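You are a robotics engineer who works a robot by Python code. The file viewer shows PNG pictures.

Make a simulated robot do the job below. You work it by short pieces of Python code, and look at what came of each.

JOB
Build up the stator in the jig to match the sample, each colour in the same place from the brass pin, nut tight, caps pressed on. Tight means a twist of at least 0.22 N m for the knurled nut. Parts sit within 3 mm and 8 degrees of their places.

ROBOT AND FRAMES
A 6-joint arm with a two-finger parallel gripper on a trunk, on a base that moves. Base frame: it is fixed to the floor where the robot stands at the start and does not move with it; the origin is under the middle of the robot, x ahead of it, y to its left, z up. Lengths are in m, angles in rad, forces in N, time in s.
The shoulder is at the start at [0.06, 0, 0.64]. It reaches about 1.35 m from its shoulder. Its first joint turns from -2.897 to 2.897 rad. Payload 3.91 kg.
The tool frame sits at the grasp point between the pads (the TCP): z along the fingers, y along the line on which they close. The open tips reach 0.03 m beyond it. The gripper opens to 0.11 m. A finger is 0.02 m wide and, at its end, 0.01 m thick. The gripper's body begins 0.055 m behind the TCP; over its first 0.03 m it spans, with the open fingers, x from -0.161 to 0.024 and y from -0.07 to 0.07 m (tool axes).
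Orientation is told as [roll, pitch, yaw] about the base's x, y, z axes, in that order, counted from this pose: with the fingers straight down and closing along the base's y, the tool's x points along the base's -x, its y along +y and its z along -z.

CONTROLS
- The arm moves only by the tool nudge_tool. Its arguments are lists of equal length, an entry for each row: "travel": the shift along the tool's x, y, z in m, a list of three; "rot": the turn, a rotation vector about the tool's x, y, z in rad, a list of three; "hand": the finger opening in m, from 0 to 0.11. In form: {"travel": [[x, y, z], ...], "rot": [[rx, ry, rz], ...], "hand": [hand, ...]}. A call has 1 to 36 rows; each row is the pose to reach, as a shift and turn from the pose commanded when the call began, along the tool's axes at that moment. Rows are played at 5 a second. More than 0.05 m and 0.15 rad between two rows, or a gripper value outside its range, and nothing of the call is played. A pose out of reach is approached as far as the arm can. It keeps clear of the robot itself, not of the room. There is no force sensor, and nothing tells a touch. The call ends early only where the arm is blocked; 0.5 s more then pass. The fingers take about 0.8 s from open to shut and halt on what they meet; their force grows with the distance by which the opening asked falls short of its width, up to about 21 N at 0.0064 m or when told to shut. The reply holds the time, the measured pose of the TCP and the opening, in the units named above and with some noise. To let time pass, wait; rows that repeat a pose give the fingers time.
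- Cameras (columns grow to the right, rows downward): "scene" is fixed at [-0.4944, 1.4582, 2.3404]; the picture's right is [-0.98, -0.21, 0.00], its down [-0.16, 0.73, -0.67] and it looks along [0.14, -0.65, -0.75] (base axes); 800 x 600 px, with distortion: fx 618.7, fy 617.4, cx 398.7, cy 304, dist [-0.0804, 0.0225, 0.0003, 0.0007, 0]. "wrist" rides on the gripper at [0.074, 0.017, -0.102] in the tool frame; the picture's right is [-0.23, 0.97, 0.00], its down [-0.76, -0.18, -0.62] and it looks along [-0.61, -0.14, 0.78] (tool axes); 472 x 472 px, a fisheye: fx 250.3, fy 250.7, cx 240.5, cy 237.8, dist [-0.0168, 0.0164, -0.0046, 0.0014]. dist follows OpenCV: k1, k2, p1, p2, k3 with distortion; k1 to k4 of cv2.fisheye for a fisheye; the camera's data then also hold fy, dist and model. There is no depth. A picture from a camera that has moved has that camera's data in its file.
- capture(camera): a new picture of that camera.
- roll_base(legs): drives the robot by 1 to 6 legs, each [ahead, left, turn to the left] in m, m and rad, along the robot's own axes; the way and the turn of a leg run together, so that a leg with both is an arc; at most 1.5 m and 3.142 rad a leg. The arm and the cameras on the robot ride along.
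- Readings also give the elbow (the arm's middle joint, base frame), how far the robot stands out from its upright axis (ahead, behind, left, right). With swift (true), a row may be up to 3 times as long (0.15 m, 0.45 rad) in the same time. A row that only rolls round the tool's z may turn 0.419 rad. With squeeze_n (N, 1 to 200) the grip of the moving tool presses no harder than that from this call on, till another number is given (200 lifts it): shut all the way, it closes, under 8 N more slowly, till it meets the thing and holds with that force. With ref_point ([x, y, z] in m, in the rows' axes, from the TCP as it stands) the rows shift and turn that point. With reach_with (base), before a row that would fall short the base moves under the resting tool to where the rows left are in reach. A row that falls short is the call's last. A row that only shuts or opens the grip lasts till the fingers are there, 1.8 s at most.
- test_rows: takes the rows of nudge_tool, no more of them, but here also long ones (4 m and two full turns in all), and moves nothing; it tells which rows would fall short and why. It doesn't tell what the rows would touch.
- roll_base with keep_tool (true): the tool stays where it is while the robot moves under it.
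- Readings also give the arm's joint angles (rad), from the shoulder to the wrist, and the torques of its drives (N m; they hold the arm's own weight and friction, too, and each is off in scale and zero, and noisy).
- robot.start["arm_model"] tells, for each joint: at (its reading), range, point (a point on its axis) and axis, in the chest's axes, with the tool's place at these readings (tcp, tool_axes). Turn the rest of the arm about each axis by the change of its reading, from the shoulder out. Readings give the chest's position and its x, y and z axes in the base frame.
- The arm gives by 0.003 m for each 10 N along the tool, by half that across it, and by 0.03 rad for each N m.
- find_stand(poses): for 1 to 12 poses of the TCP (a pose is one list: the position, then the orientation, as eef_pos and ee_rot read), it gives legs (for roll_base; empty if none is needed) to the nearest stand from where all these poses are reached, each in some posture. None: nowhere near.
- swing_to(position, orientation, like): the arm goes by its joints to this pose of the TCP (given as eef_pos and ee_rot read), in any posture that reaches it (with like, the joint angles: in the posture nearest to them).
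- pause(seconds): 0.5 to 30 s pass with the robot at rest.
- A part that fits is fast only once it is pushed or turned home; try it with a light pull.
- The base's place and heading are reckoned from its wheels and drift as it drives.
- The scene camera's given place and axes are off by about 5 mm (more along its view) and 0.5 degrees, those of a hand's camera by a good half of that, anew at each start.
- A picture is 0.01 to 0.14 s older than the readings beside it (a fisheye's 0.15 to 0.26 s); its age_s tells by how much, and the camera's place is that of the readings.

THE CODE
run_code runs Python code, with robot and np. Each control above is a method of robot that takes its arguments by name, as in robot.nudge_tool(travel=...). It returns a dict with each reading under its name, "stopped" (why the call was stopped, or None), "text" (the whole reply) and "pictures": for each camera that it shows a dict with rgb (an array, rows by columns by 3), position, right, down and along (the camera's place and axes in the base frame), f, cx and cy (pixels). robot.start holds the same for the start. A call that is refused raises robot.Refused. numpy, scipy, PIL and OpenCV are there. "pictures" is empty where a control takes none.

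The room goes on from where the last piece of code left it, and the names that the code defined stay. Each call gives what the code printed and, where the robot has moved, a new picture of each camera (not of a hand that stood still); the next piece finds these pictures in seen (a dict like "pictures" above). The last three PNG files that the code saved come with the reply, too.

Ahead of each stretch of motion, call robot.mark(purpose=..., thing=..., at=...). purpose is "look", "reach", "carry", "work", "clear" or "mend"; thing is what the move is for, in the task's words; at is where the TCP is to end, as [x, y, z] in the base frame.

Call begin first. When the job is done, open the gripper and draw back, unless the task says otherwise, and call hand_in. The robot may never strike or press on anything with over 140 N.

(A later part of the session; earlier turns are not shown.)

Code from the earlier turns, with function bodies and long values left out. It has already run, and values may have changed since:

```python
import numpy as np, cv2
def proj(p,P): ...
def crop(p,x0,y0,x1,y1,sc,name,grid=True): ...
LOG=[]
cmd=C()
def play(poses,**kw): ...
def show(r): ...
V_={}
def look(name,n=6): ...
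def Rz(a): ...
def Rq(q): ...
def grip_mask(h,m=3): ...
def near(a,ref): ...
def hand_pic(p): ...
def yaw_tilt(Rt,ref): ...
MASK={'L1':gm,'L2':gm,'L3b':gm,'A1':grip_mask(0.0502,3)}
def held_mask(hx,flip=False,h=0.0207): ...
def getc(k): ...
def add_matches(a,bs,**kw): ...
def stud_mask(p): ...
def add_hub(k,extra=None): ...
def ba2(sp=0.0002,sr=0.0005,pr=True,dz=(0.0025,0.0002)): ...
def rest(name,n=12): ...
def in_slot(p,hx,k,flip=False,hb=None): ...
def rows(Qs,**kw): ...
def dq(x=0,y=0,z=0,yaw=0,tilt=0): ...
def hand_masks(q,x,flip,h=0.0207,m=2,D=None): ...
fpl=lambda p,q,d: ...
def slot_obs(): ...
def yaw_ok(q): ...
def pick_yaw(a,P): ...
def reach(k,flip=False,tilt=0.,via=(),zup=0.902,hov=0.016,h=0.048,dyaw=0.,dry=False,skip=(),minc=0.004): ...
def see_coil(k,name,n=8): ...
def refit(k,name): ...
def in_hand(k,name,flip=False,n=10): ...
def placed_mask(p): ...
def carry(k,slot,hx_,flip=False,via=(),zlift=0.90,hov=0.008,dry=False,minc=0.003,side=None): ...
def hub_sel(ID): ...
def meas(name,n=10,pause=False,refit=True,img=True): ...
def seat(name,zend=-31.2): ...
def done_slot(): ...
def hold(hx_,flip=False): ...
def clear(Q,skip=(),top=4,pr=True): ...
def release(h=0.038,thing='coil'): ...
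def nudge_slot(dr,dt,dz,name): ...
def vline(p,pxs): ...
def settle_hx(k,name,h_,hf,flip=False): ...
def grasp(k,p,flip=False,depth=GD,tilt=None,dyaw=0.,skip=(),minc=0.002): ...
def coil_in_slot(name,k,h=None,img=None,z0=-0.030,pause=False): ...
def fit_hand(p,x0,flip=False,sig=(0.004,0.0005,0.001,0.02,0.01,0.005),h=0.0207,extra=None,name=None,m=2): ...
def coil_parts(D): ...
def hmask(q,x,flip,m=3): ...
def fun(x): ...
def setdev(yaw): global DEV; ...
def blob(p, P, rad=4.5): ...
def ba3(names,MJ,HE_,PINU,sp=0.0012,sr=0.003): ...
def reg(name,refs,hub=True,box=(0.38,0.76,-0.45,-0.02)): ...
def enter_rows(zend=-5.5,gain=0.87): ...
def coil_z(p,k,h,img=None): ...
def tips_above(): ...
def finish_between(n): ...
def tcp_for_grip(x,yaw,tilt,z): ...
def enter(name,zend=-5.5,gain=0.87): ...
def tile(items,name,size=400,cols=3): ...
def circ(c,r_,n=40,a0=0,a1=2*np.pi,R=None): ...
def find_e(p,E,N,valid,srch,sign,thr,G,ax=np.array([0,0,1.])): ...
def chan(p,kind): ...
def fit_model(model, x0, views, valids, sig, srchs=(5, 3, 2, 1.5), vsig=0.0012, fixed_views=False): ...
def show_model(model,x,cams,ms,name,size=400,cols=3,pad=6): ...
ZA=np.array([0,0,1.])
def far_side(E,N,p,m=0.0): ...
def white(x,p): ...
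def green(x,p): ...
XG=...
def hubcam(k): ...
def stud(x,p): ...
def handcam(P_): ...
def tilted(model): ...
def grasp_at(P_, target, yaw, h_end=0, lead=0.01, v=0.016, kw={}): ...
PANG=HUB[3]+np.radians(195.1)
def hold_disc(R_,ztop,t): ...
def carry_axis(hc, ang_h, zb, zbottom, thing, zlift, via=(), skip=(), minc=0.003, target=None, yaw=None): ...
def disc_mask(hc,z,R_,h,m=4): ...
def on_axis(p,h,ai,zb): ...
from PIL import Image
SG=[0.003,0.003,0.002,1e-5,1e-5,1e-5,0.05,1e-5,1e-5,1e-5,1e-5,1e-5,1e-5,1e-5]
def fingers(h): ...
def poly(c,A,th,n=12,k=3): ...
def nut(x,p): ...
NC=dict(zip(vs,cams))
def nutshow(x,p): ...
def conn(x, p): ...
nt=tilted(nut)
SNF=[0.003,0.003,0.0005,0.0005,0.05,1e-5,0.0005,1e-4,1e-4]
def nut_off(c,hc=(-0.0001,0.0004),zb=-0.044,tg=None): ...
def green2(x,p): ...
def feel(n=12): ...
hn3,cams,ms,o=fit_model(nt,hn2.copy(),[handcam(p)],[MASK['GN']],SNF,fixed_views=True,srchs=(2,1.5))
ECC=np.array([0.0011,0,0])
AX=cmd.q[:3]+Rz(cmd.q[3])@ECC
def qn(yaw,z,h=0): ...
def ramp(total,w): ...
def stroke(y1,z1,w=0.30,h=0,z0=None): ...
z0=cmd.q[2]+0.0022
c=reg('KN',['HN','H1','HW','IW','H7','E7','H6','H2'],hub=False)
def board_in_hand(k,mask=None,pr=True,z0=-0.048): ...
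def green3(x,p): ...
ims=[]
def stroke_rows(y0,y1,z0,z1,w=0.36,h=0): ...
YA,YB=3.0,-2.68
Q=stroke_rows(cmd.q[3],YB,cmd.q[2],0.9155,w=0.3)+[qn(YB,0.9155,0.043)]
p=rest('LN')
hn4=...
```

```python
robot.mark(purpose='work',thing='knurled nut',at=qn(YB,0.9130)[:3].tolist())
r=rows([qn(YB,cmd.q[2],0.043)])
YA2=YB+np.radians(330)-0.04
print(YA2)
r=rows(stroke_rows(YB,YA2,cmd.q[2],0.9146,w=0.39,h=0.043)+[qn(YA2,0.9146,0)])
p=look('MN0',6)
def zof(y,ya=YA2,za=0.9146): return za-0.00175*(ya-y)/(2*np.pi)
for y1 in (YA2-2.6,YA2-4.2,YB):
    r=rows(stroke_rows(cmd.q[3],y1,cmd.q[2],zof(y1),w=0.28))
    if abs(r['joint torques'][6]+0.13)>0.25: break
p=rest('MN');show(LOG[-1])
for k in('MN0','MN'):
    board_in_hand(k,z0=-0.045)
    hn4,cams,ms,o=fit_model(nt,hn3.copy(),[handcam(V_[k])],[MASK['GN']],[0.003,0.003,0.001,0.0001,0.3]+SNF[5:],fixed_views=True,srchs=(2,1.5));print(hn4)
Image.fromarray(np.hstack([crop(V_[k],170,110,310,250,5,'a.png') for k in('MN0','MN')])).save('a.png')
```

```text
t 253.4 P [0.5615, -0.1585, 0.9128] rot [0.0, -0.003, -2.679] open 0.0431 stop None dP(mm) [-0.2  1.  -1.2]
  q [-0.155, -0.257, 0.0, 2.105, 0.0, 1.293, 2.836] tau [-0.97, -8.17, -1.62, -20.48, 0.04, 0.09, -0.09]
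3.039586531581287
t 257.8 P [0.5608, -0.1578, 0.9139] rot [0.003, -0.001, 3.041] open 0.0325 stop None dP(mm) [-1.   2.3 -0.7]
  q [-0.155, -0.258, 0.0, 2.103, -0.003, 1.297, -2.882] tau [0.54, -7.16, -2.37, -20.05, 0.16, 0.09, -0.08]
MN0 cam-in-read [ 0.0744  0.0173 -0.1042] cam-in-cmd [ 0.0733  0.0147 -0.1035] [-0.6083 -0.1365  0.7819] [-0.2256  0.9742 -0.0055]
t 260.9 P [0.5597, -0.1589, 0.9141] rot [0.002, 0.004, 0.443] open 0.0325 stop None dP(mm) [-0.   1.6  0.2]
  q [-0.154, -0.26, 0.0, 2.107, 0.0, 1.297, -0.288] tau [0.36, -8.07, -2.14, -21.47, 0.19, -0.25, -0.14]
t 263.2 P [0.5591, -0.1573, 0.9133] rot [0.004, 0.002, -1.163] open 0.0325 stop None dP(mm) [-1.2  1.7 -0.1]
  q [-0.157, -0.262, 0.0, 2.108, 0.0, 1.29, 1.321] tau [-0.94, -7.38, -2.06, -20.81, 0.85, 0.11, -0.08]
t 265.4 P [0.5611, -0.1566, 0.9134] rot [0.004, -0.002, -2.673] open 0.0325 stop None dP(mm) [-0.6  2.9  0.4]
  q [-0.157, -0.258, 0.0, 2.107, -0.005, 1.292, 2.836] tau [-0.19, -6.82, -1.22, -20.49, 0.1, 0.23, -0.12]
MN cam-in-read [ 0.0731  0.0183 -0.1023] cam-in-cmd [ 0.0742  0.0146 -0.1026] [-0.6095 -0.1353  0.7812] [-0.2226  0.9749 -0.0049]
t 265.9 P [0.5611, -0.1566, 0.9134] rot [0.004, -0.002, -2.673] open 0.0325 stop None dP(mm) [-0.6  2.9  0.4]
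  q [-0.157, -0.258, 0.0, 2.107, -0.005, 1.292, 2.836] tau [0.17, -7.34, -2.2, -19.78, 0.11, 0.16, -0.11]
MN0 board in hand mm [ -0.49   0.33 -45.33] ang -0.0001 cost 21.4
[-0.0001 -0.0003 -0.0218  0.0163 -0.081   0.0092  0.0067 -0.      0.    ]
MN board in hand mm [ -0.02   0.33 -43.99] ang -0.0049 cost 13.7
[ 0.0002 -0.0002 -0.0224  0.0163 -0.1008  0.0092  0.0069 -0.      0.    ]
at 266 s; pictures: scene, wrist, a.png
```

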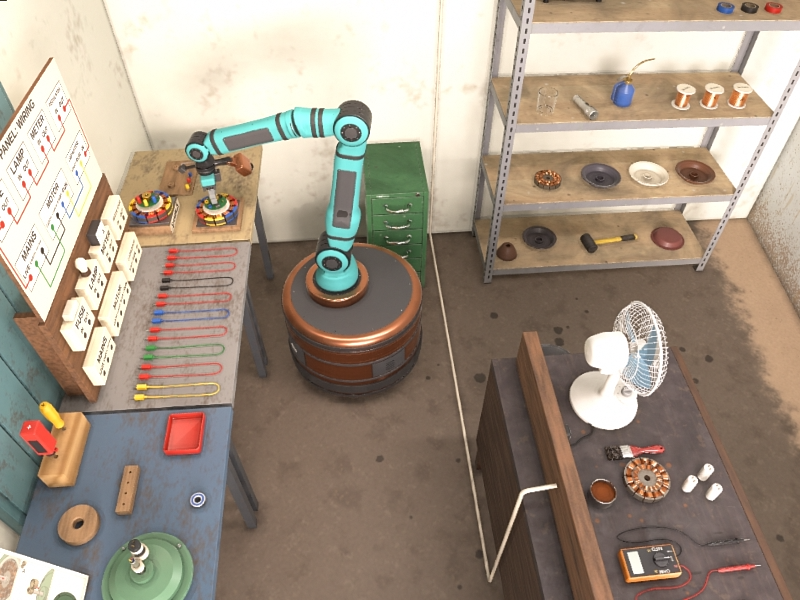

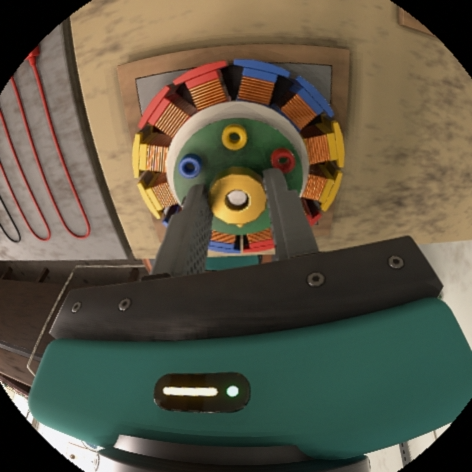

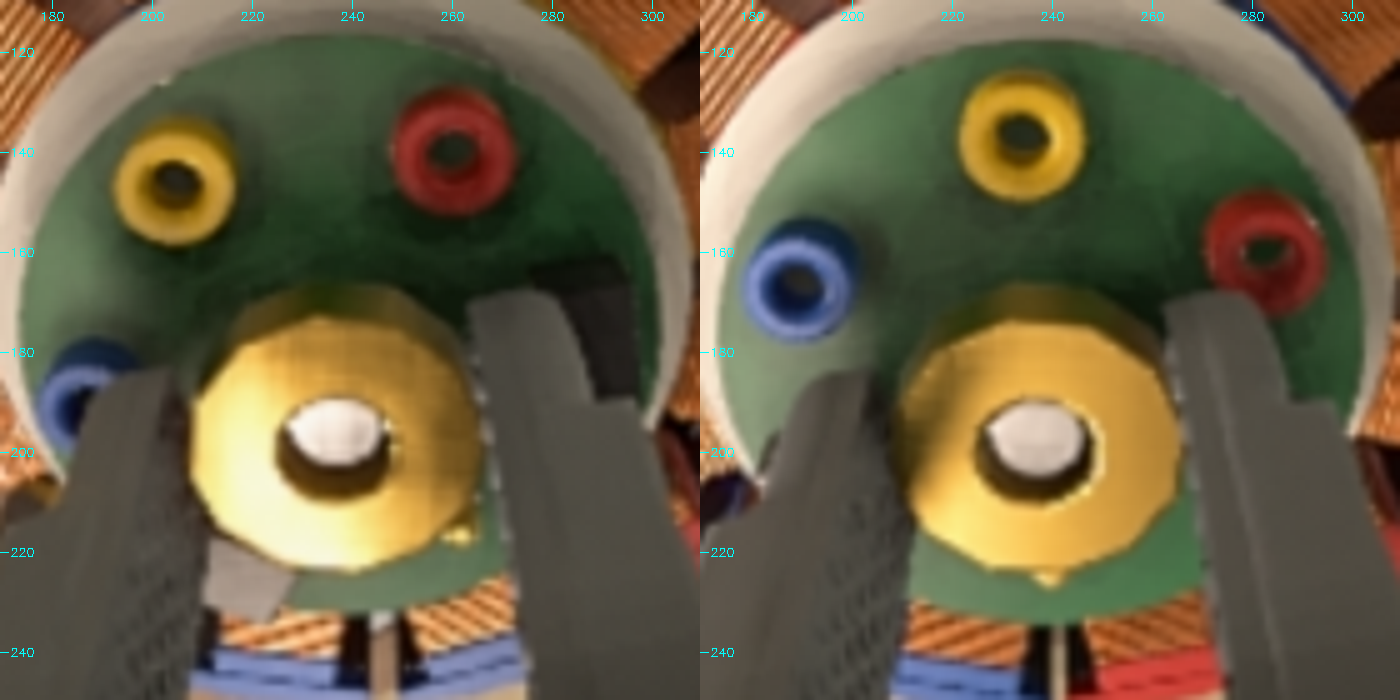

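```python
robot.mark(purpose='work',thing='knurled nut',at=qn(YB,0.9125)[:3].tolist())
r=rows([qn(YB,cmd.q[2],0.043)])
YA2=2.98
r=rows(stroke_rows(YB,YA2,cmd.q[2],0.9137,w=0.39,h=0.043)+[qn(YA2,0.9137,0)])
p=look('NN0',6)
def zof(y,ya=YA2,za=0.9137): return za-0.0016*(ya-y)/(2*np.pi)
for y1 in (YA2-1.4,YA2-2.8,YA2-4.2,YB):
    r=rows(stroke_rows(cmd.q[3],y1,cmd.q[2],zof(y1),w=0.28))
    if abs(r['joint torques'][6]+0.12)>0.2 or r['stopped']: break
p=rest('NN');show(LOG[-1])
for k in('NN0','NN'):
    board_in_hand(k,z0=-0.044)
    hn4,cams,ms,o=fit_model(nt,hn3.copy(),[handcam(V_[k])],[MASK['GN']],[0.003,0.003,0.001,0.0001,0.3]+SNF[5:],fixed_views=True,srchs=(2,1.5));print(hn4)
Image.fromarray(np.hstack([crop(V_[k],170,110,310,250,5,'a.png') for k in('NN0','NN')])).save('a.png')
```

```text
t 266.4 P [0.561, -0.1568, 0.9134] rot [0.003, -0.005, -2.677] open 0.0427 stop None dP(mm) [-0.7  2.7  0.4]
  q [-0.157, -0.258, 0.0, 2.107, -0.005, 1.293, 2.836] tau [-0.2, -7.38, -2.16, -21.41, 0.15, -0.04, -0.15]
t 270.9 P [0.5602, -0.1592, 0.9138] rot [0.0, -0.003, 2.984] open 0.0335 stop None dP(mm) [-1.6  1.   0.1]
  q [-0.154, -0.258, 0.0, 2.105, 0.0, 1.293, -2.827] tau [-0.45, -7.38, -1.27, -20.38, 0.33, 0.08, -0.03]
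NN0 cam-in-read [ 0.0742  0.016  -0.1013] cam-in-cmd [ 0.0729  0.015  -0.1012] [-0.6089 -0.1391  0.781 ] [-0.2225  0.9749  0.0002]
t 273.0 P [0.5603, -0.1603, 0.913] rot [-0.002, -0.002, 1.584] open 0.0335 stop None dP(mm) [-0.4  0.8 -0.3]
  q [-0.152, -0.26, 0.0, 2.108, 0.002, 1.292, -1.429] tau [0.49, -7.61, -1.47, -20.43, 0.41, -0.07, -0.1]
t 275.0 P [0.5583, -0.1584, 0.9133] rot [0.001, 0.005, 0.192] open 0.0329 stop None dP(mm) [-1.3  1.8  0.3]
  q [-0.154, -0.26, 0.0, 2.108, 0.0, 1.297, -0.035] tau [-0.18, -7.32, -1.7, -20.97, 0.11, -0.44, 0.16]
NN cam-in-read [ 0.0732  0.0168 -0.1033] cam-in-cmd [ 0.074   0.0182 -0.1038] [-0.6044 -0.1355  0.7851] [-0.2194  0.9756 -0.0005]
t 275.5 P [0.5583, -0.1584, 0.9133] rot [0.001, 0.003, 0.187] open 0.033 stop None dP(mm) [-1.3  1.8  0.3]
  q [-0.154, -0.26, 0.0, 2.108, 0.0, 1.297, -0.031] tau [0.85, -7.27, -2.03, -21.71, 0.05, -0.47, 0.22]
NN0 board in hand mm [ -0.06   0.39 -44.63] ang -0.0041 cost 24.0
[-0.0001 -0.0001 -0.0218  0.0163 -0.1561  0.0092  0.0067 -0.      0.    ]
NN board in hand mm [  0.24   0.09 -44.51] ang -0.0114 cost 18.0
[-0.0006  0.0006 -0.0214  0.0164 -0.1314  0.0092  0.0063 -0.      0.    ]
at 275 s; pictures: scene, wrist, a.png
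```

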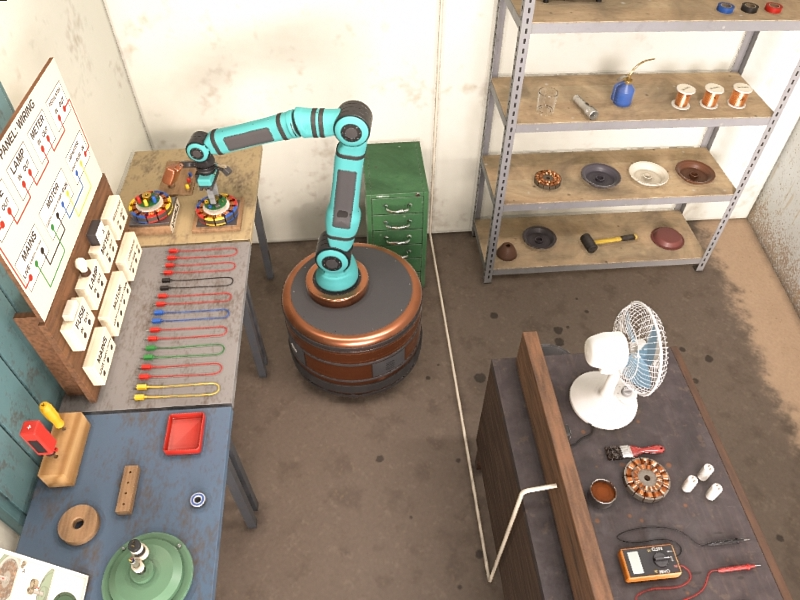

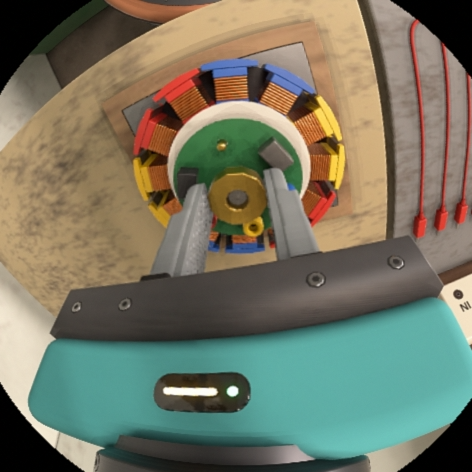

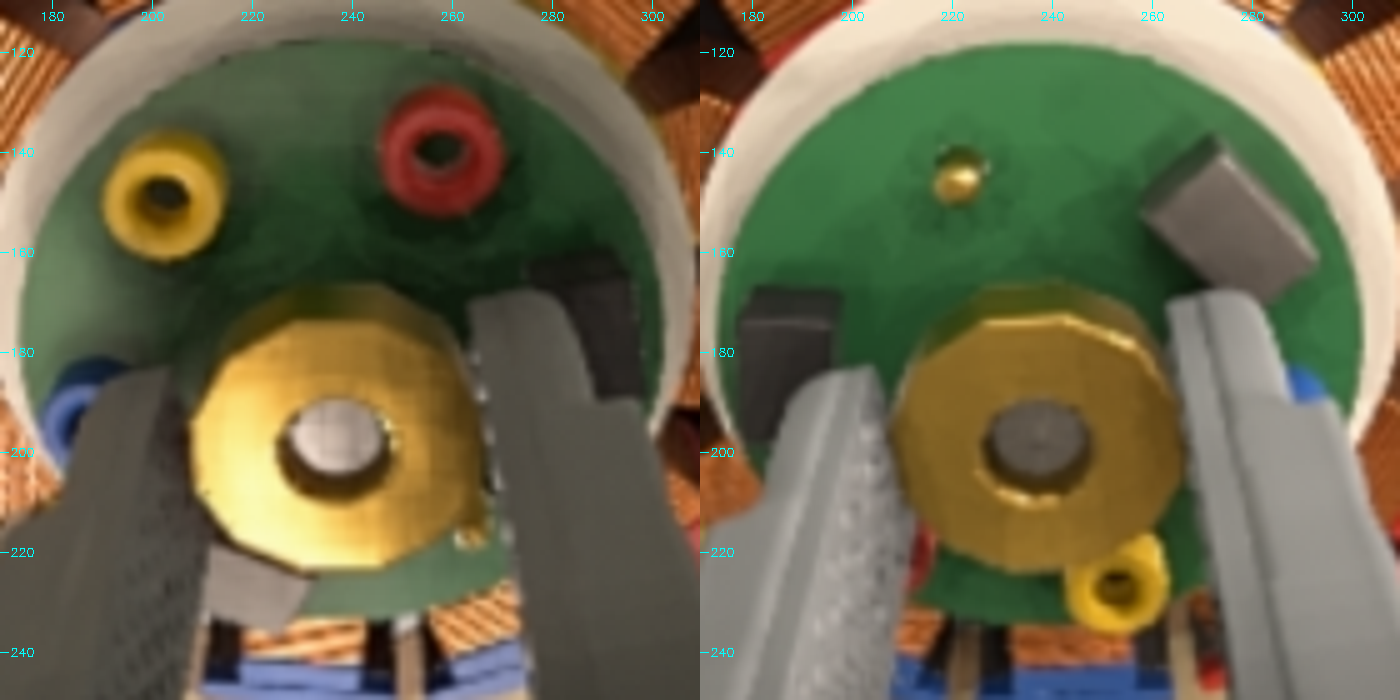

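```python
y0=cmd.q[3];z=cmd.q[2]
robot.mark(purpose='work',thing='knurled nut',at=qn(y0-0.25,z)[:3].tolist())
r=rows([qn(y0-a,z) for a in (0.04,0.10,0.16,0.21,0.24,0.25)])
p=rest('ON');show(LOG[-1])
for k in('NN','ON'):
    board_in_hand(k,z0=-0.044)
    for th in(-0.13,0.12):
        h0=hn3.copy();h0[4]=th
        hn4,cams,ms,o=fit_model(nt,h0,[handcam(V_[k])],[MASK['GN']],[0.003,0.003,0.001,0.0001,0.3]+SNF[5:],fixed_views=True,srchs=(2,1.5,1.5));print(hn4,o.cost)
Image.fromarray(np.hstack([crop(V_[k],190,150,290,240,7,'a.png') for k in('NN','ON')])).save('a.png')
```

```text
t 277.0 P [0.5583, -0.1581, 0.9133] rot [0.004, 0.006, -0.064] open 0.0334 stop None dP(mm) [-1.3  1.8  0.3]
  q [-0.154, -0.26, 0.0, 2.108, 0.003, 1.295, 0.218] tau [0.56, -6.69, -1.52, -21.69, 0.16, -0.72, -0.03]
ON cam-in-read [ 0.0734  0.017  -0.1026] cam-in-cmd [ 0.0745  0.0178 -0.1033] [-0.603  -0.1368  0.786 ] [-0.2237  0.9747 -0.002 ]
t 277.5 P [0.5583, -0.1582, 0.9133] rot [0.004, 0.004, -0.065] open 0.0333 stop None dP(mm) [-1.3  1.7  0.3]
  q [-0.154, -0.26, 0.0, 2.108, 0.003, 1.295, 0.22] tau [0.26, -6.52, -1.84, -22.77, 0.52, -0.72, -0.2]
NN board in hand mm [  0.24   0.09 -44.51] ang -0.0114 cost 18.0
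[-0.0006  0.0006 -0.0214  0.0164 -0.1359  0.0092  0.0062 -0.      0.    ] 6.7431751815097005
[-0.0006  0.0006 -0.0212  0.0164  0.1969  0.0092  0.0062 -0.      0.    ] 19.55888623780491
ON board in hand mm [  0.25   0.05 -44.54] ang -0.0095 cost 18.5
[-0.0006  0.0005 -0.0215  0.0164 -0.0218  0.0092  0.0062 -0.      0.    ] 14.314901538819768
[-0.0008  0.0005 -0.0212  0.0164  0.1098  0.0092  0.0062 -0.      0.    ] 6.017295301488705
at 277 s; pictures: scene, wrist, a.png
```

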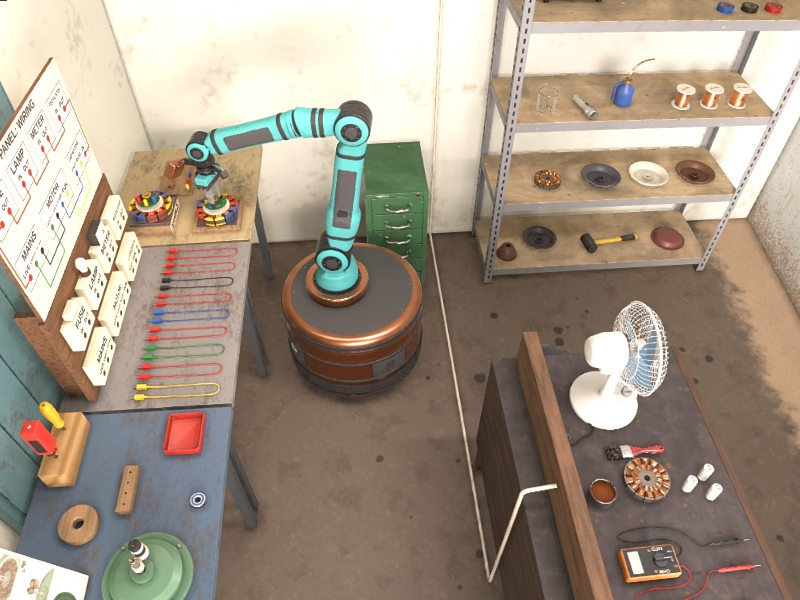

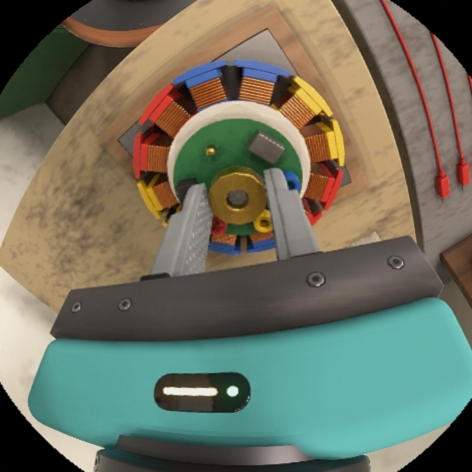

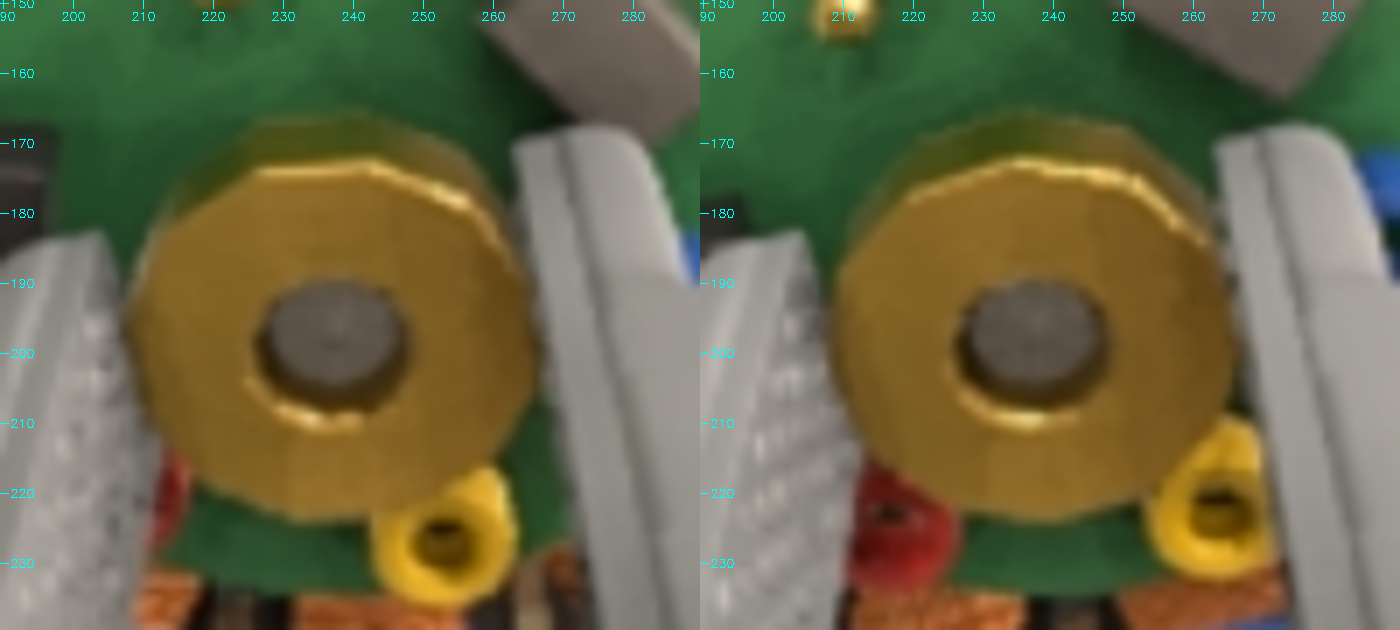

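```python
print(LOG[-1].keys()); print(LOG[-1]['text']); print(LOG[-2]['text'])
print([ (i,r['time']) for i,r in enumerate(LOG) if 'squeez' in r.get('text','').lower()])
import linecache
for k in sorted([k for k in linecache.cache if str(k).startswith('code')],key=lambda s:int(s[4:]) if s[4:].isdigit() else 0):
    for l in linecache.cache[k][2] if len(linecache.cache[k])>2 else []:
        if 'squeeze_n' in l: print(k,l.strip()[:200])
T7=np.array([r['joint torques'][6] for r in LOG if 'joint torques' in r]);print(len(T7),T7.mean(),T7.std(),np.sort(T7)[-8:],np.sort(T7)[:5])
print([(r['time'],r['joint torques'][6],round(r['ee_rot'][2]-np.arctan2(*(-r['cmdR'][:2,0])[::-1]),3)) for r in LOG[-24:] if 'cmdR' in r])
```

```text
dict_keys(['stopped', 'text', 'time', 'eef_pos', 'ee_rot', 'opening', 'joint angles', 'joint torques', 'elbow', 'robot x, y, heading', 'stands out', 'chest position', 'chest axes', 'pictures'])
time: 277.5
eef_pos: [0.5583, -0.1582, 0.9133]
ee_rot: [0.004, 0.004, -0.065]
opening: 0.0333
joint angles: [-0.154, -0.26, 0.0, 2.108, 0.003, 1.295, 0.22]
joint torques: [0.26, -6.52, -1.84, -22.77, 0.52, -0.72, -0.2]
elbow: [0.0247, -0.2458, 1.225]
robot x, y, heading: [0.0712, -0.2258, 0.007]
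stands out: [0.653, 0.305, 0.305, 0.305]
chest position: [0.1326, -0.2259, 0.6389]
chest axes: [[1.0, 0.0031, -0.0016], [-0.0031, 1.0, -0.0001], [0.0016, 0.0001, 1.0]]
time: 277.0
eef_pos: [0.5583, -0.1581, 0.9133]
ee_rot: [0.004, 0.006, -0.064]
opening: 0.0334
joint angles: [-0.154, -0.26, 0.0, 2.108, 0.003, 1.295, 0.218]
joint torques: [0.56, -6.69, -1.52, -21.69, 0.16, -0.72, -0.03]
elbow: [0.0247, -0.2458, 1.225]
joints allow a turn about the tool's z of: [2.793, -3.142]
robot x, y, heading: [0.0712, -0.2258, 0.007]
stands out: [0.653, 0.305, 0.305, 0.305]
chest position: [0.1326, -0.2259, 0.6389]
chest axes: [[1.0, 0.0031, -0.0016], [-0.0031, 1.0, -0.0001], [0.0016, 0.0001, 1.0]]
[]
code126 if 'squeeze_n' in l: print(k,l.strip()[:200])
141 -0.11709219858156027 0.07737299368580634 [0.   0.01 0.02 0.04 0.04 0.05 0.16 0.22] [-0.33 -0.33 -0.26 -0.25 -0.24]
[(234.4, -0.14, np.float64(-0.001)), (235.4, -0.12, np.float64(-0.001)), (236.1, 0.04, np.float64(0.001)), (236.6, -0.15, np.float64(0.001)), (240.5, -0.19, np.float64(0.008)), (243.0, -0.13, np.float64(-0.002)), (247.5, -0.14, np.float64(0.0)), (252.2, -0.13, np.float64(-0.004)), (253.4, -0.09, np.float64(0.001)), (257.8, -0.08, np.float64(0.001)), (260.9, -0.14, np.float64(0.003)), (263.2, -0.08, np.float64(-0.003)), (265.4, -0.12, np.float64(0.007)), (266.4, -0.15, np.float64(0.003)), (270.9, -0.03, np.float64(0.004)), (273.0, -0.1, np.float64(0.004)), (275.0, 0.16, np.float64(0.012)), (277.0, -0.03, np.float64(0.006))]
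at 277 s; pictures: none, as the robot has not moved
```

```python
y0=cmd.q[3];z=cmd.q[2]
robot.mark(purpose='work',thing='knurled nut',at=qn(y0-0.06,z)[:3].tolist())
out=[]
for a in (0.03,0.06):
    r=rows([qn(y0-a,z)]);J=r['joint angles'];out.append((r['joint torques'][6]+0.12,J[6]+cmd.q[3]+J[0]))
print(out)
p=look('PN',10)
h0=hn3.copy();h0[4]=0.17
hn4,cams,ms,o=fit_model(nt,h0,[handcam(p)],[MASK['GN']],[0.003,0.003,0.001,0.0001,0.3]+SNF[5:],fixed_views=True,srchs=(2,1.5,1.5));print(hn4,o.cost)
board_in_hand('PN',z0=-0.044);
```

```text
t 278.2 P [0.5584, -0.158, 0.9133] rot [-0.002, 0.006, -0.096] open 0.0332 stop None dP(mm) [-1.2  1.9  0.3]
  q [-0.155, -0.26, 0.0, 2.108, -0.002, 1.297, 0.255] tau [-0.08, -7.25, -1.91, -21.14, 0.16, -0.3, -0.11]
t 278.9 P [0.5582, -0.1581, 0.9132] rot [-0.001, -0.001, -0.122] open 0.033 stop None dP(mm) [-1.4  1.8  0.2]
  q [-0.155, -0.262, 0.0, 2.11, 0.0, 1.292, 0.281] tau [1.09, -7.18, -1.86, -21.1, 0.29, -0.42, 0.0]
[(0.009999999999999995, np.float64(1.6653345369377348e-16)), (0.12, np.float64(-0.003999999999999809))]
PN cam-in-read [ 0.0729  0.0163 -0.1028] cam-in-cmd [ 0.0748  0.0174 -0.1029] [-0.6078 -0.1371  0.7822] [-0.2194  0.9756  0.0005]
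[-0.0007  0.0006 -0.0213  0.0164  0.1571  0.0092  0.0062 -0.      0.    ] 5.7930976064432445
PN board in hand mm [  0.05   0.14 -44.54] ang -0.0187 cost 22.0
at 279 s; pictures: scene, wrist
```

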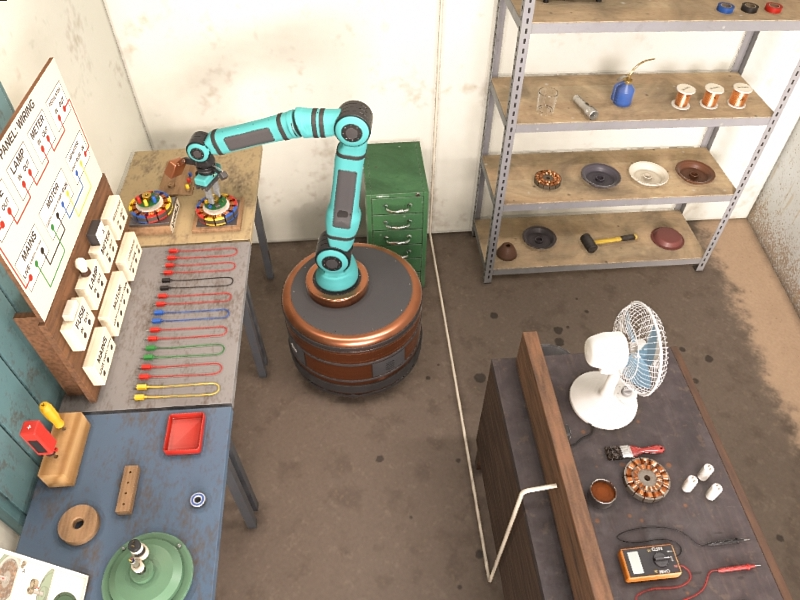

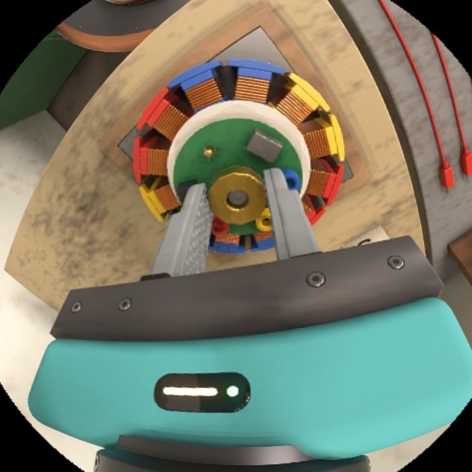

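```python
y0=cmd.q[3];z=cmd.q[2]
robot.mark(purpose='work',thing='knurled nut',at=qn(y0-0.45,z)[:3].tolist())
out=[]
for a in (0.10,0.18,0.25,0.32,0.39,0.45):
    r=play([(q[:3],Rq(q),0) for q in [qn(y0-a,z)]]);cmd.q=qn(y0-a,z);J=r['joint angles'];out.append((a,round(r['joint torques'][6]+0.117,2),round(J[6]+cmd.q[3]+J[0],4),round(r['ee_rot'][2]-cmd.q[3],3),r['opening'],r['joint torques'][:6],r['time']))
    print(out[-1])
    if len(out)>1 and min(out[-1][1],out[-2][1])>0.33: break
p=look('QN',10)
for th in(0,0.17,-0.17):
    h0=hn3.copy();h0[4]=th
    hn4,cams,ms,o=fit_model(nt,h0,[handcam(p)],[MASK['GN']],[0.003,0.003,0.001,0.0001,0.3]+SNF[5:],fixed_views=True,srchs=(2,1.5,1.5));print(hn4,o.cost)
board_in_hand('QN',z0=-0.044)
Image.fromarray(np.hstack([crop(V_[k],190,150,290,240,7,'a.png') for k in('PN','QN')])).save('a.png')
```

```text
(0.1, -0.05, np.float64(0.001), np.float64(0.004), 0.0319, [-0.45, -7.37, -1.03, -20.72, -0.11, -0.22], 279.7)
(0.18, -0.06, np.float64(-0.002), np.float64(0.005), 0.0318, [0.11, -7.02, -1.21, -19.95, -0.1, -0.18], 280.4)
(0.25, 0.44, np.float64(-0.018), np.float64(0.021), 0.0314, [0.76, -8.41, -1.52, -20.88, 0.1, -0.25], 281.0)
(0.32, 0.47, np.float64(-0.017), np.float64(0.019), 0.0317, [0.45, -6.49, -2.93, -22.59, 0.07, -0.81], 281.7)
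QN cam-in-read [ 0.0732  0.0171 -0.1031] cam-in-cmd [ 0.0752  0.0166 -0.1024] [-0.6053 -0.1298  0.7854] [-0.2097  0.9778 -0.0001]
[-0.0003  0.0005 -0.0211  0.0164 -0.0862  0.0092  0.0062 -0.      0.    ] 9.595612724948516
[-0.0001  0.0005 -0.0214  0.0164  0.1835  0.0092  0.0063 -0.      0.    ] 28.030559257684402
[-0.0003  0.0005 -0.0211  0.0164 -0.0876  0.0092  0.0062 -0.      0.    ] 9.51544487008939
QN board in hand mm [  0.97   0.14 -44.29] ang -0.0529 cost 21.5
at 282 s; pictures: scene, wrist, a.png
```

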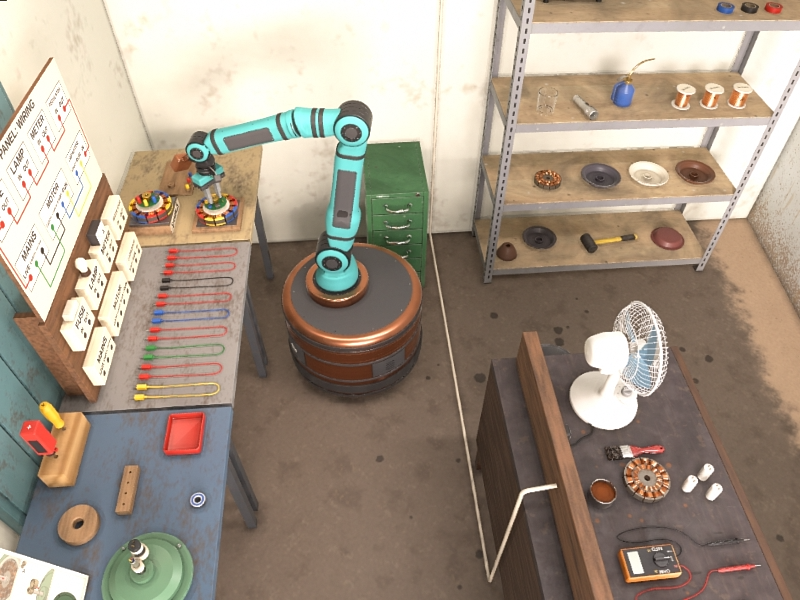

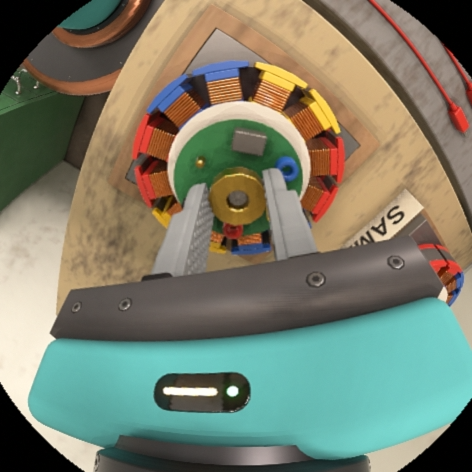

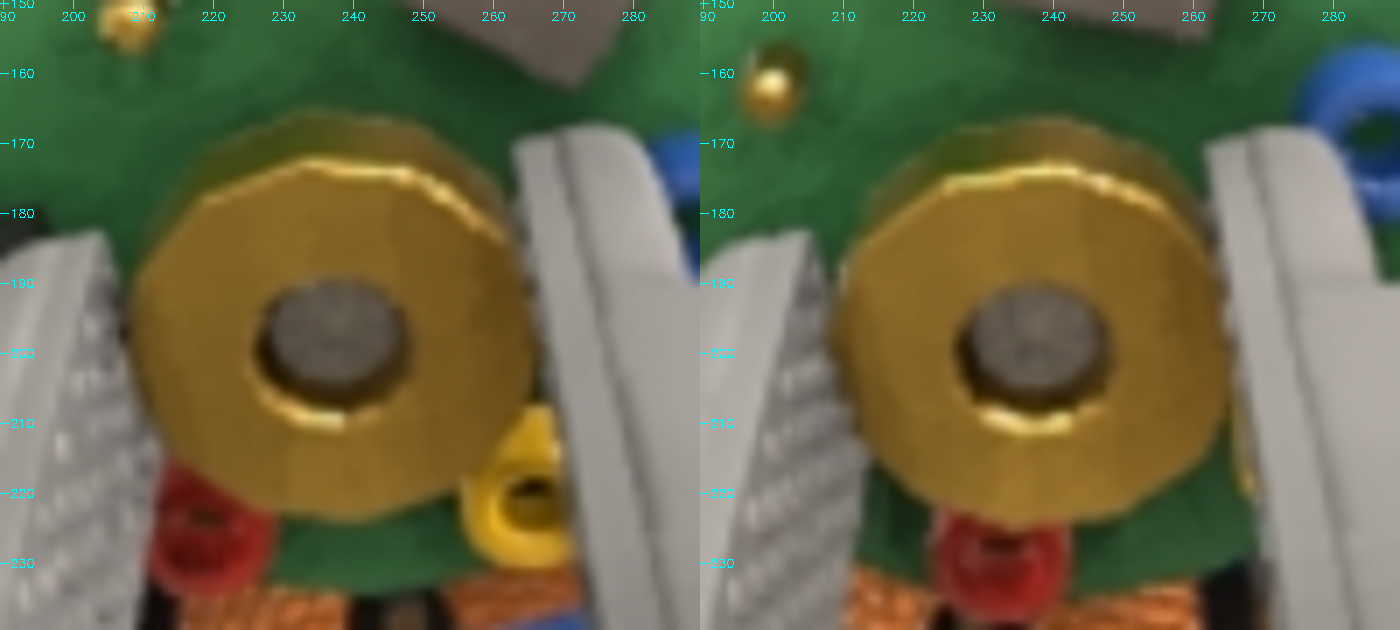

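```python
def seen_in(NP,maxd=0.3):
    good=[]
    for k,P in V_.items():
        if 'cP' not in P: continue
        c=getc(k);d=NP-c['position'];dist=np.linalg.norm(d)
        if d@c['along']/dist<0.45 or dist>maxd: continue
        u=proj(c,NP)[0]
        if not(12<u[0]<460 and 12<u[1]<460): continue
        m=grip_mask(max(P['rd']['opening'],0.02))
        if m[int(u[1]),int(u[0])]: good.append((round(float(dist),3),k,round(np.degrees(np.arcsin(-d[2]/dist)))))
    good.sort(key=lambda t:t[0]);return good
CP={'B':np.array([0.770,-0.351,0.822]),'R':np.array([0.759,-0.313,0.822]),'Y':np.array([0.7475,-0.274,0.822])}
for k in CP: print(k,seen_in(CP[k]))
g=seen_in(CP['B'])
tile([(t[1],CP['B'],0.022) for t in g[:16]],'a.png',size=330,cols=4)
g=seen_in(CP['Y'])
tile([(t[1],CP['Y'],0.022) for t in g[:16]],'b.png',size=330,cols=4)
```

```text
B [(0.134, 'GG', 66), (0.145, 'GW', 66), (0.154, 'AG', 70), (0.168, 'G1', 47), (0.171, 'AW', 69), (0.194, 'G12', 41), (0.203, 'A1', 54), (0.21, 'A12', 47), (0.223, 'G6', 34), (0.231, 'G8', 34), (0.242, 'A6', 39), (0.245, 'A8', 39), (0.292, 'A4', 32), (0.297, 'G5', 25)]
R [(0.134, 'GW', 81), (0.146, 'G1', 57), (0.154, 'GG', 52), (0.161, 'AW', 82), (0.172, 'AG', 57), (0.185, 'A1', 62), (0.232, 'A6', 41), (0.236, 'A12', 40), (0.298, 'I3', 35), (0.3, 'I2', 35)]
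Y [(0.132, 'G1', 68), (0.134, 'GW', 81), (0.161, 'AW', 83), (0.174, 'A1', 70), (0.256, 'I4', 35), (0.272, 'I3', 39), (0.273, 'I2', 40), (0.274, 'I1', 40), (0.275, 'H1b', 40), (0.276, 'H1', 40), (0.283, 'S5', 31), (0.283, 'Z5', 31), (0.293, 'L3b', 60), (0.294, 'L3', 60), (0.299, 'E5', 36)]
at 282 s; pictures: a.png, b.png
```

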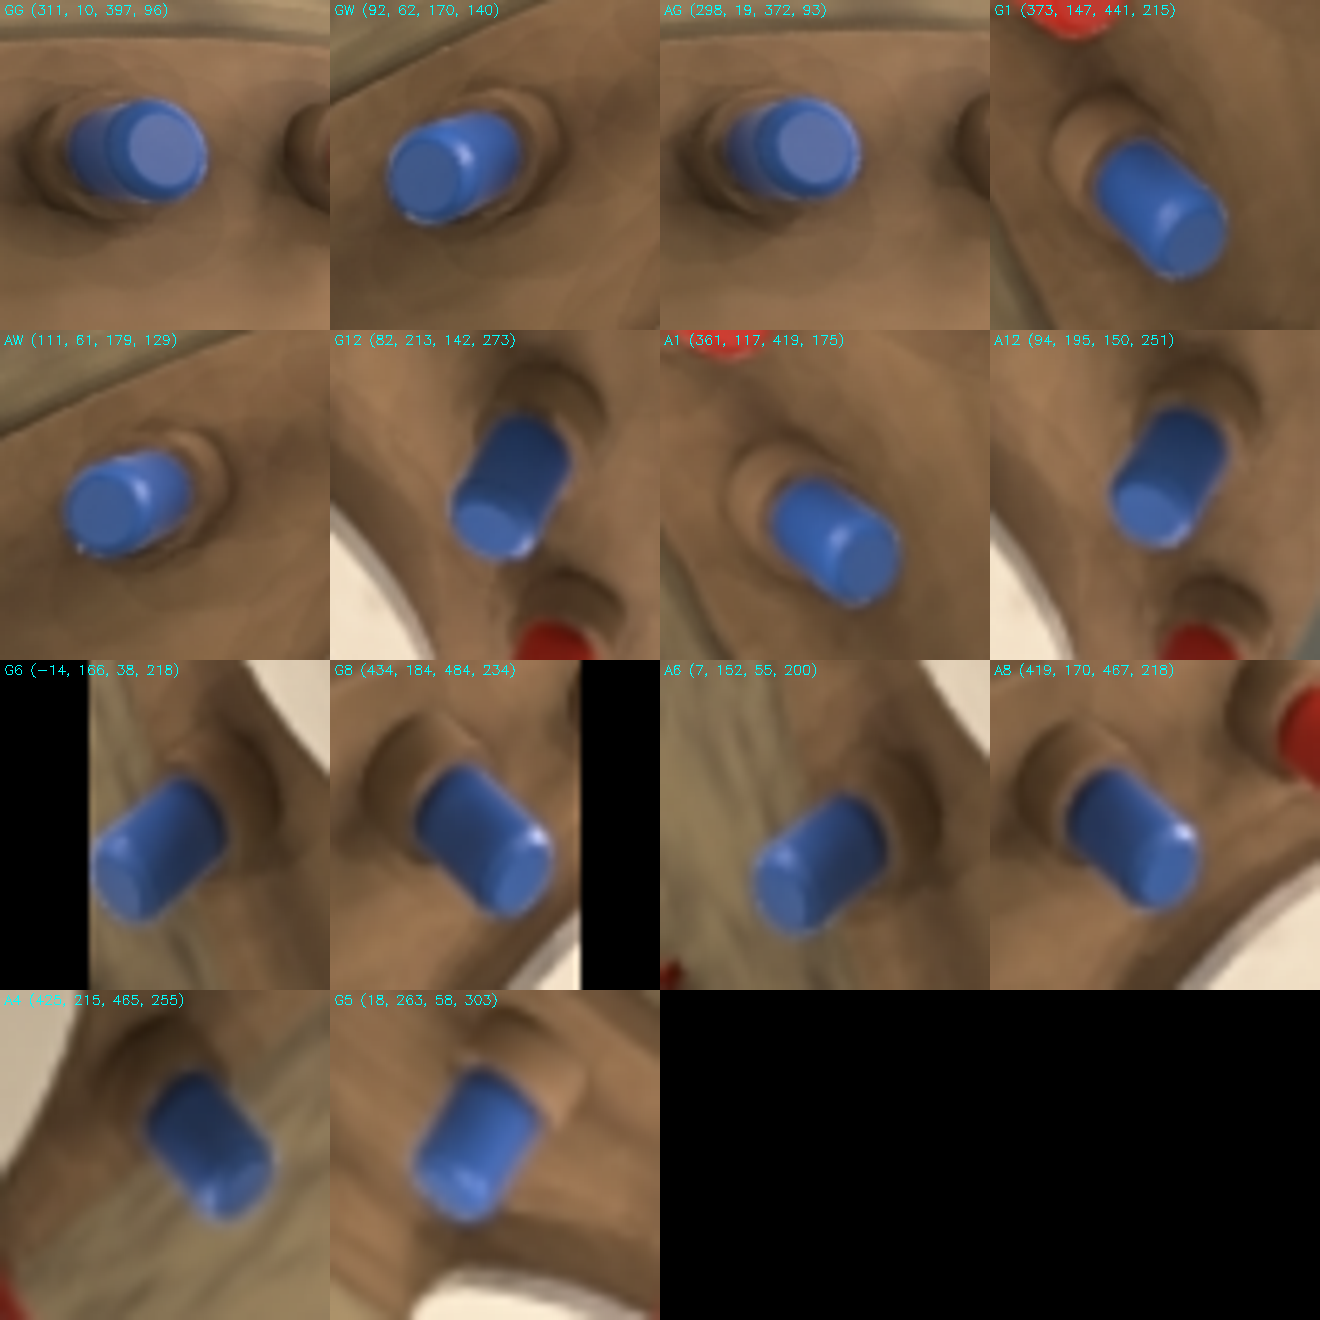

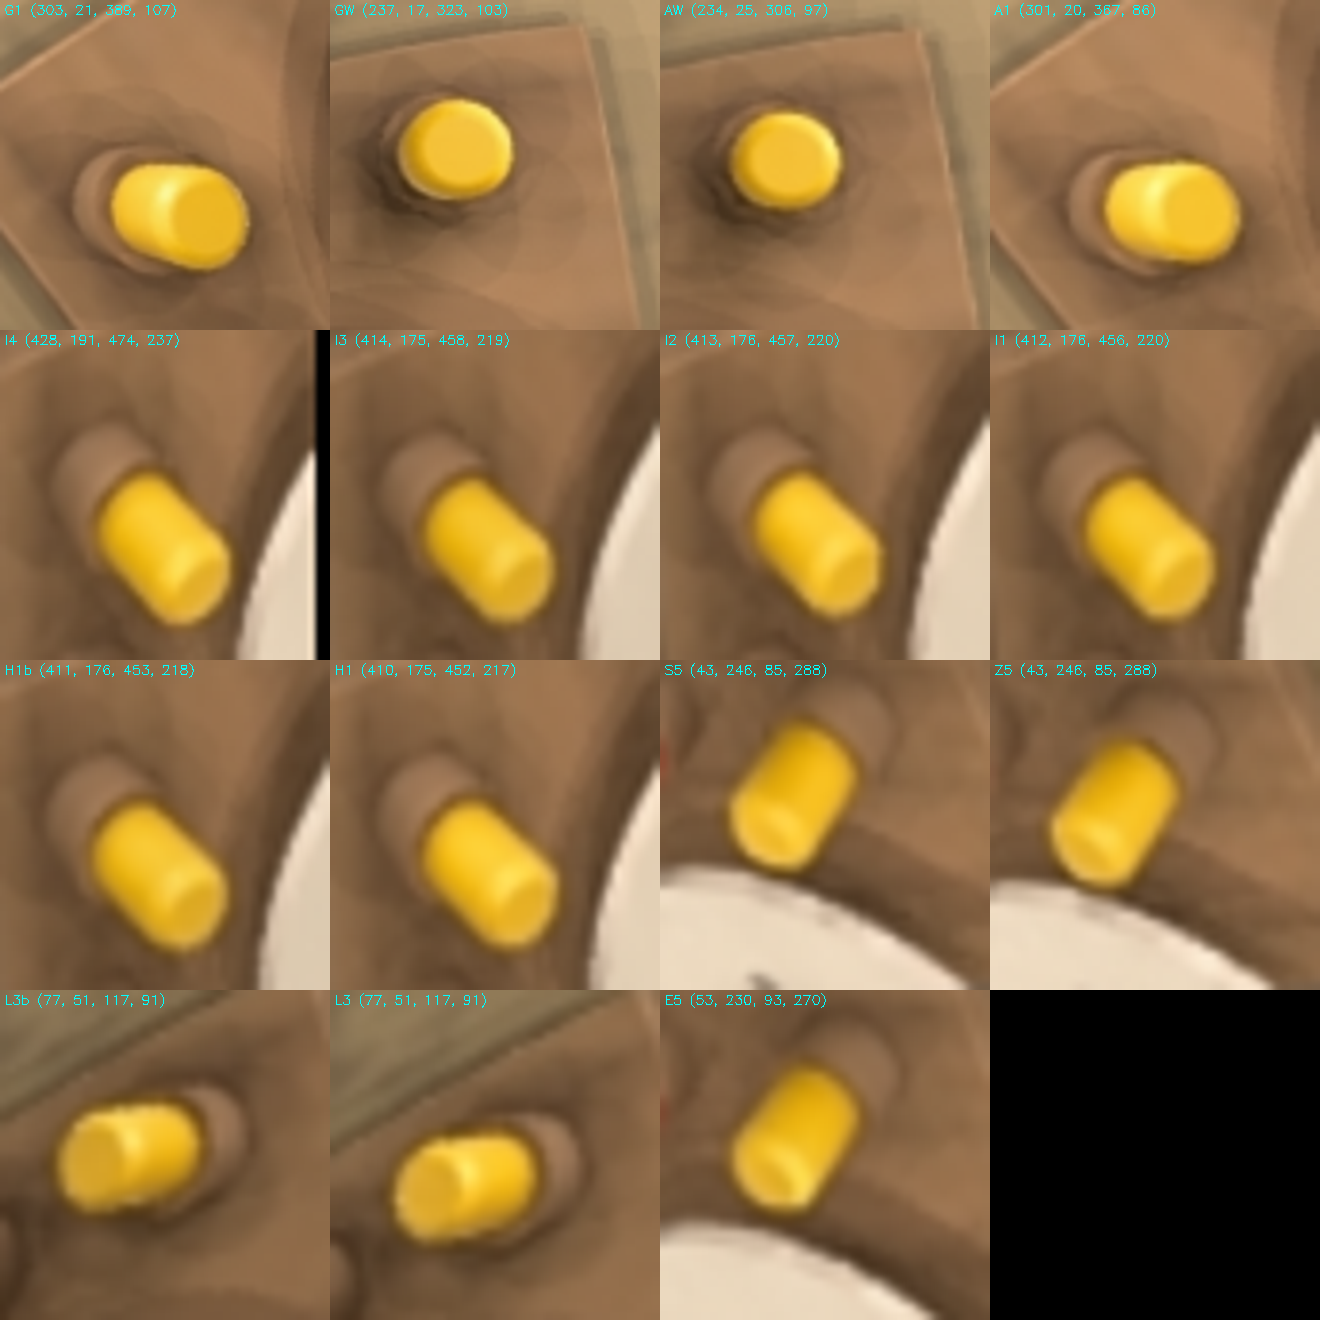

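```python
def capm(kd):
    def m(x,p):
        cx,cy,z1,R_,H,c=x;out=[];C=p['position']
        E,N=circ((cx,cy,z1-H),R_,24);out.append((E,N,kd,-1,10,~far_side(E,N,p,-0.15),1,9,ZA))
        E,N=circ((cx,cy,z1-c),R_,24);vis=((N+ZA)*(C-E)).sum(1)>0;fs=far_side(E,N,p,0.1);out.append((E,N,kd,-1,10,fs&vis,1,9,ZA))
        E,N=circ((cx,cy,z1),R_-c,24);out.append((E,N,kd,-1,10,fs&~vis,1,9,ZA))
        d=C[:2]-[cx,cy];D=np.linalg.norm(d);a0=np.arctan2(d[1],d[0]);da=np.arccos(min(0.99,R_/D))
        for sg in(1,-1):
            n=np.array([np.cos(a0+sg*da),np.sin(a0+sg*da),0]);zz=np.linspace(z1-H+0.002,z1-c-0.001,4);E=np.c_[[cx]*4,[cy]*4,zz]+R_*n
            out.append((E,np.tile(n,(4,1)),kd,-1,10,np.full(4,D>0.03),1,9,np.cross(ZA,n)))
        return out
    return m
KD={'B':'BL','R':'R','Y':'Y'};XC={}
VS={'B':['GG','GW','AG','G1','AW','G12','A1','A12','G6','G8','A6','A8'],'R':['GW','G1','GG','AW','AG','A1','A6','A12'],'Y':['G1','GW','AW','A1','I4','I2','H1','L3b']}
for k in 'BRY':
    vs=VS[k];vm=[grip_mask(max(0.02,V_[v]['rd']['opening'])) for v in vs]
    x,cams,ms,o=fit_model(capm(KD[k]),np.r_[CP[k][:2]+[0.001,0],0.831,0.006,0.016,0.0015],[NC[v] if v in NC else getc(v) for v in vs],vm,[0.004,0.004,0.004,0.001,0.004,0.0001],srchs=(6,4,3,2,1.5),vsig=0.0007)
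    print(k,x,round(o.cost,1),np.round(o.x[6:].reshape(-1,3)*1000,1).tolist());XC[k]=x
    show_model(capm(KD[k]),x,cams,ms,k+'.png',size=300,cols=4)
```

```text
B [ 0.7693 -0.3562  0.8319  0.0063  0.0158  0.0016] 64.5 [[0.0, 0.3, -0.2], [0.1, 0.0, 0.1], [0.0, 0.4, -0.3], [0.4, 0.1, -0.0], [-0.1, 0.1, -0.1], [0.0, 0.1, 0.0], [-0.0, 0.0, 0.2], [-0.0, 0.1, 0.2], [0.1, -0.7, -0.2], [-0.6, 0.1, 0.0], [0.3, -0.3, 0.0], [-0.2, -0.5, 0.2]]
R [ 0.7578 -0.318   0.8315  0.0062  0.0155  0.0015] 37.5 [[-0.1, -0.0, -0.2], [0.5, -0.1, -0.7], [0.1, -0.1, 0.3], [-0.4, 0.2, -0.1], [0.0, 0.1, 0.2], [-0.2, 0.1, 0.4], [0.4, -0.4, -0.1], [-0.1, 0.3, 0.0]]
Y [ 0.7462 -0.2796  0.8322  0.0062  0.0157  0.0016] 42.5 [[0.4, 0.1, -0.1], [-0.2, 0.2, -0.1], [-0.5, 0.3, 0.1], [0.2, -0.1, -0.1], [-0.2, -0.5, -0.6], [0.1, 0.1, 0.4], [-0.2, -0.3, 0.2], [0.5, 0.3, 0.1]]
at 282 s; pictures: B.png, R.png, Y.png
```

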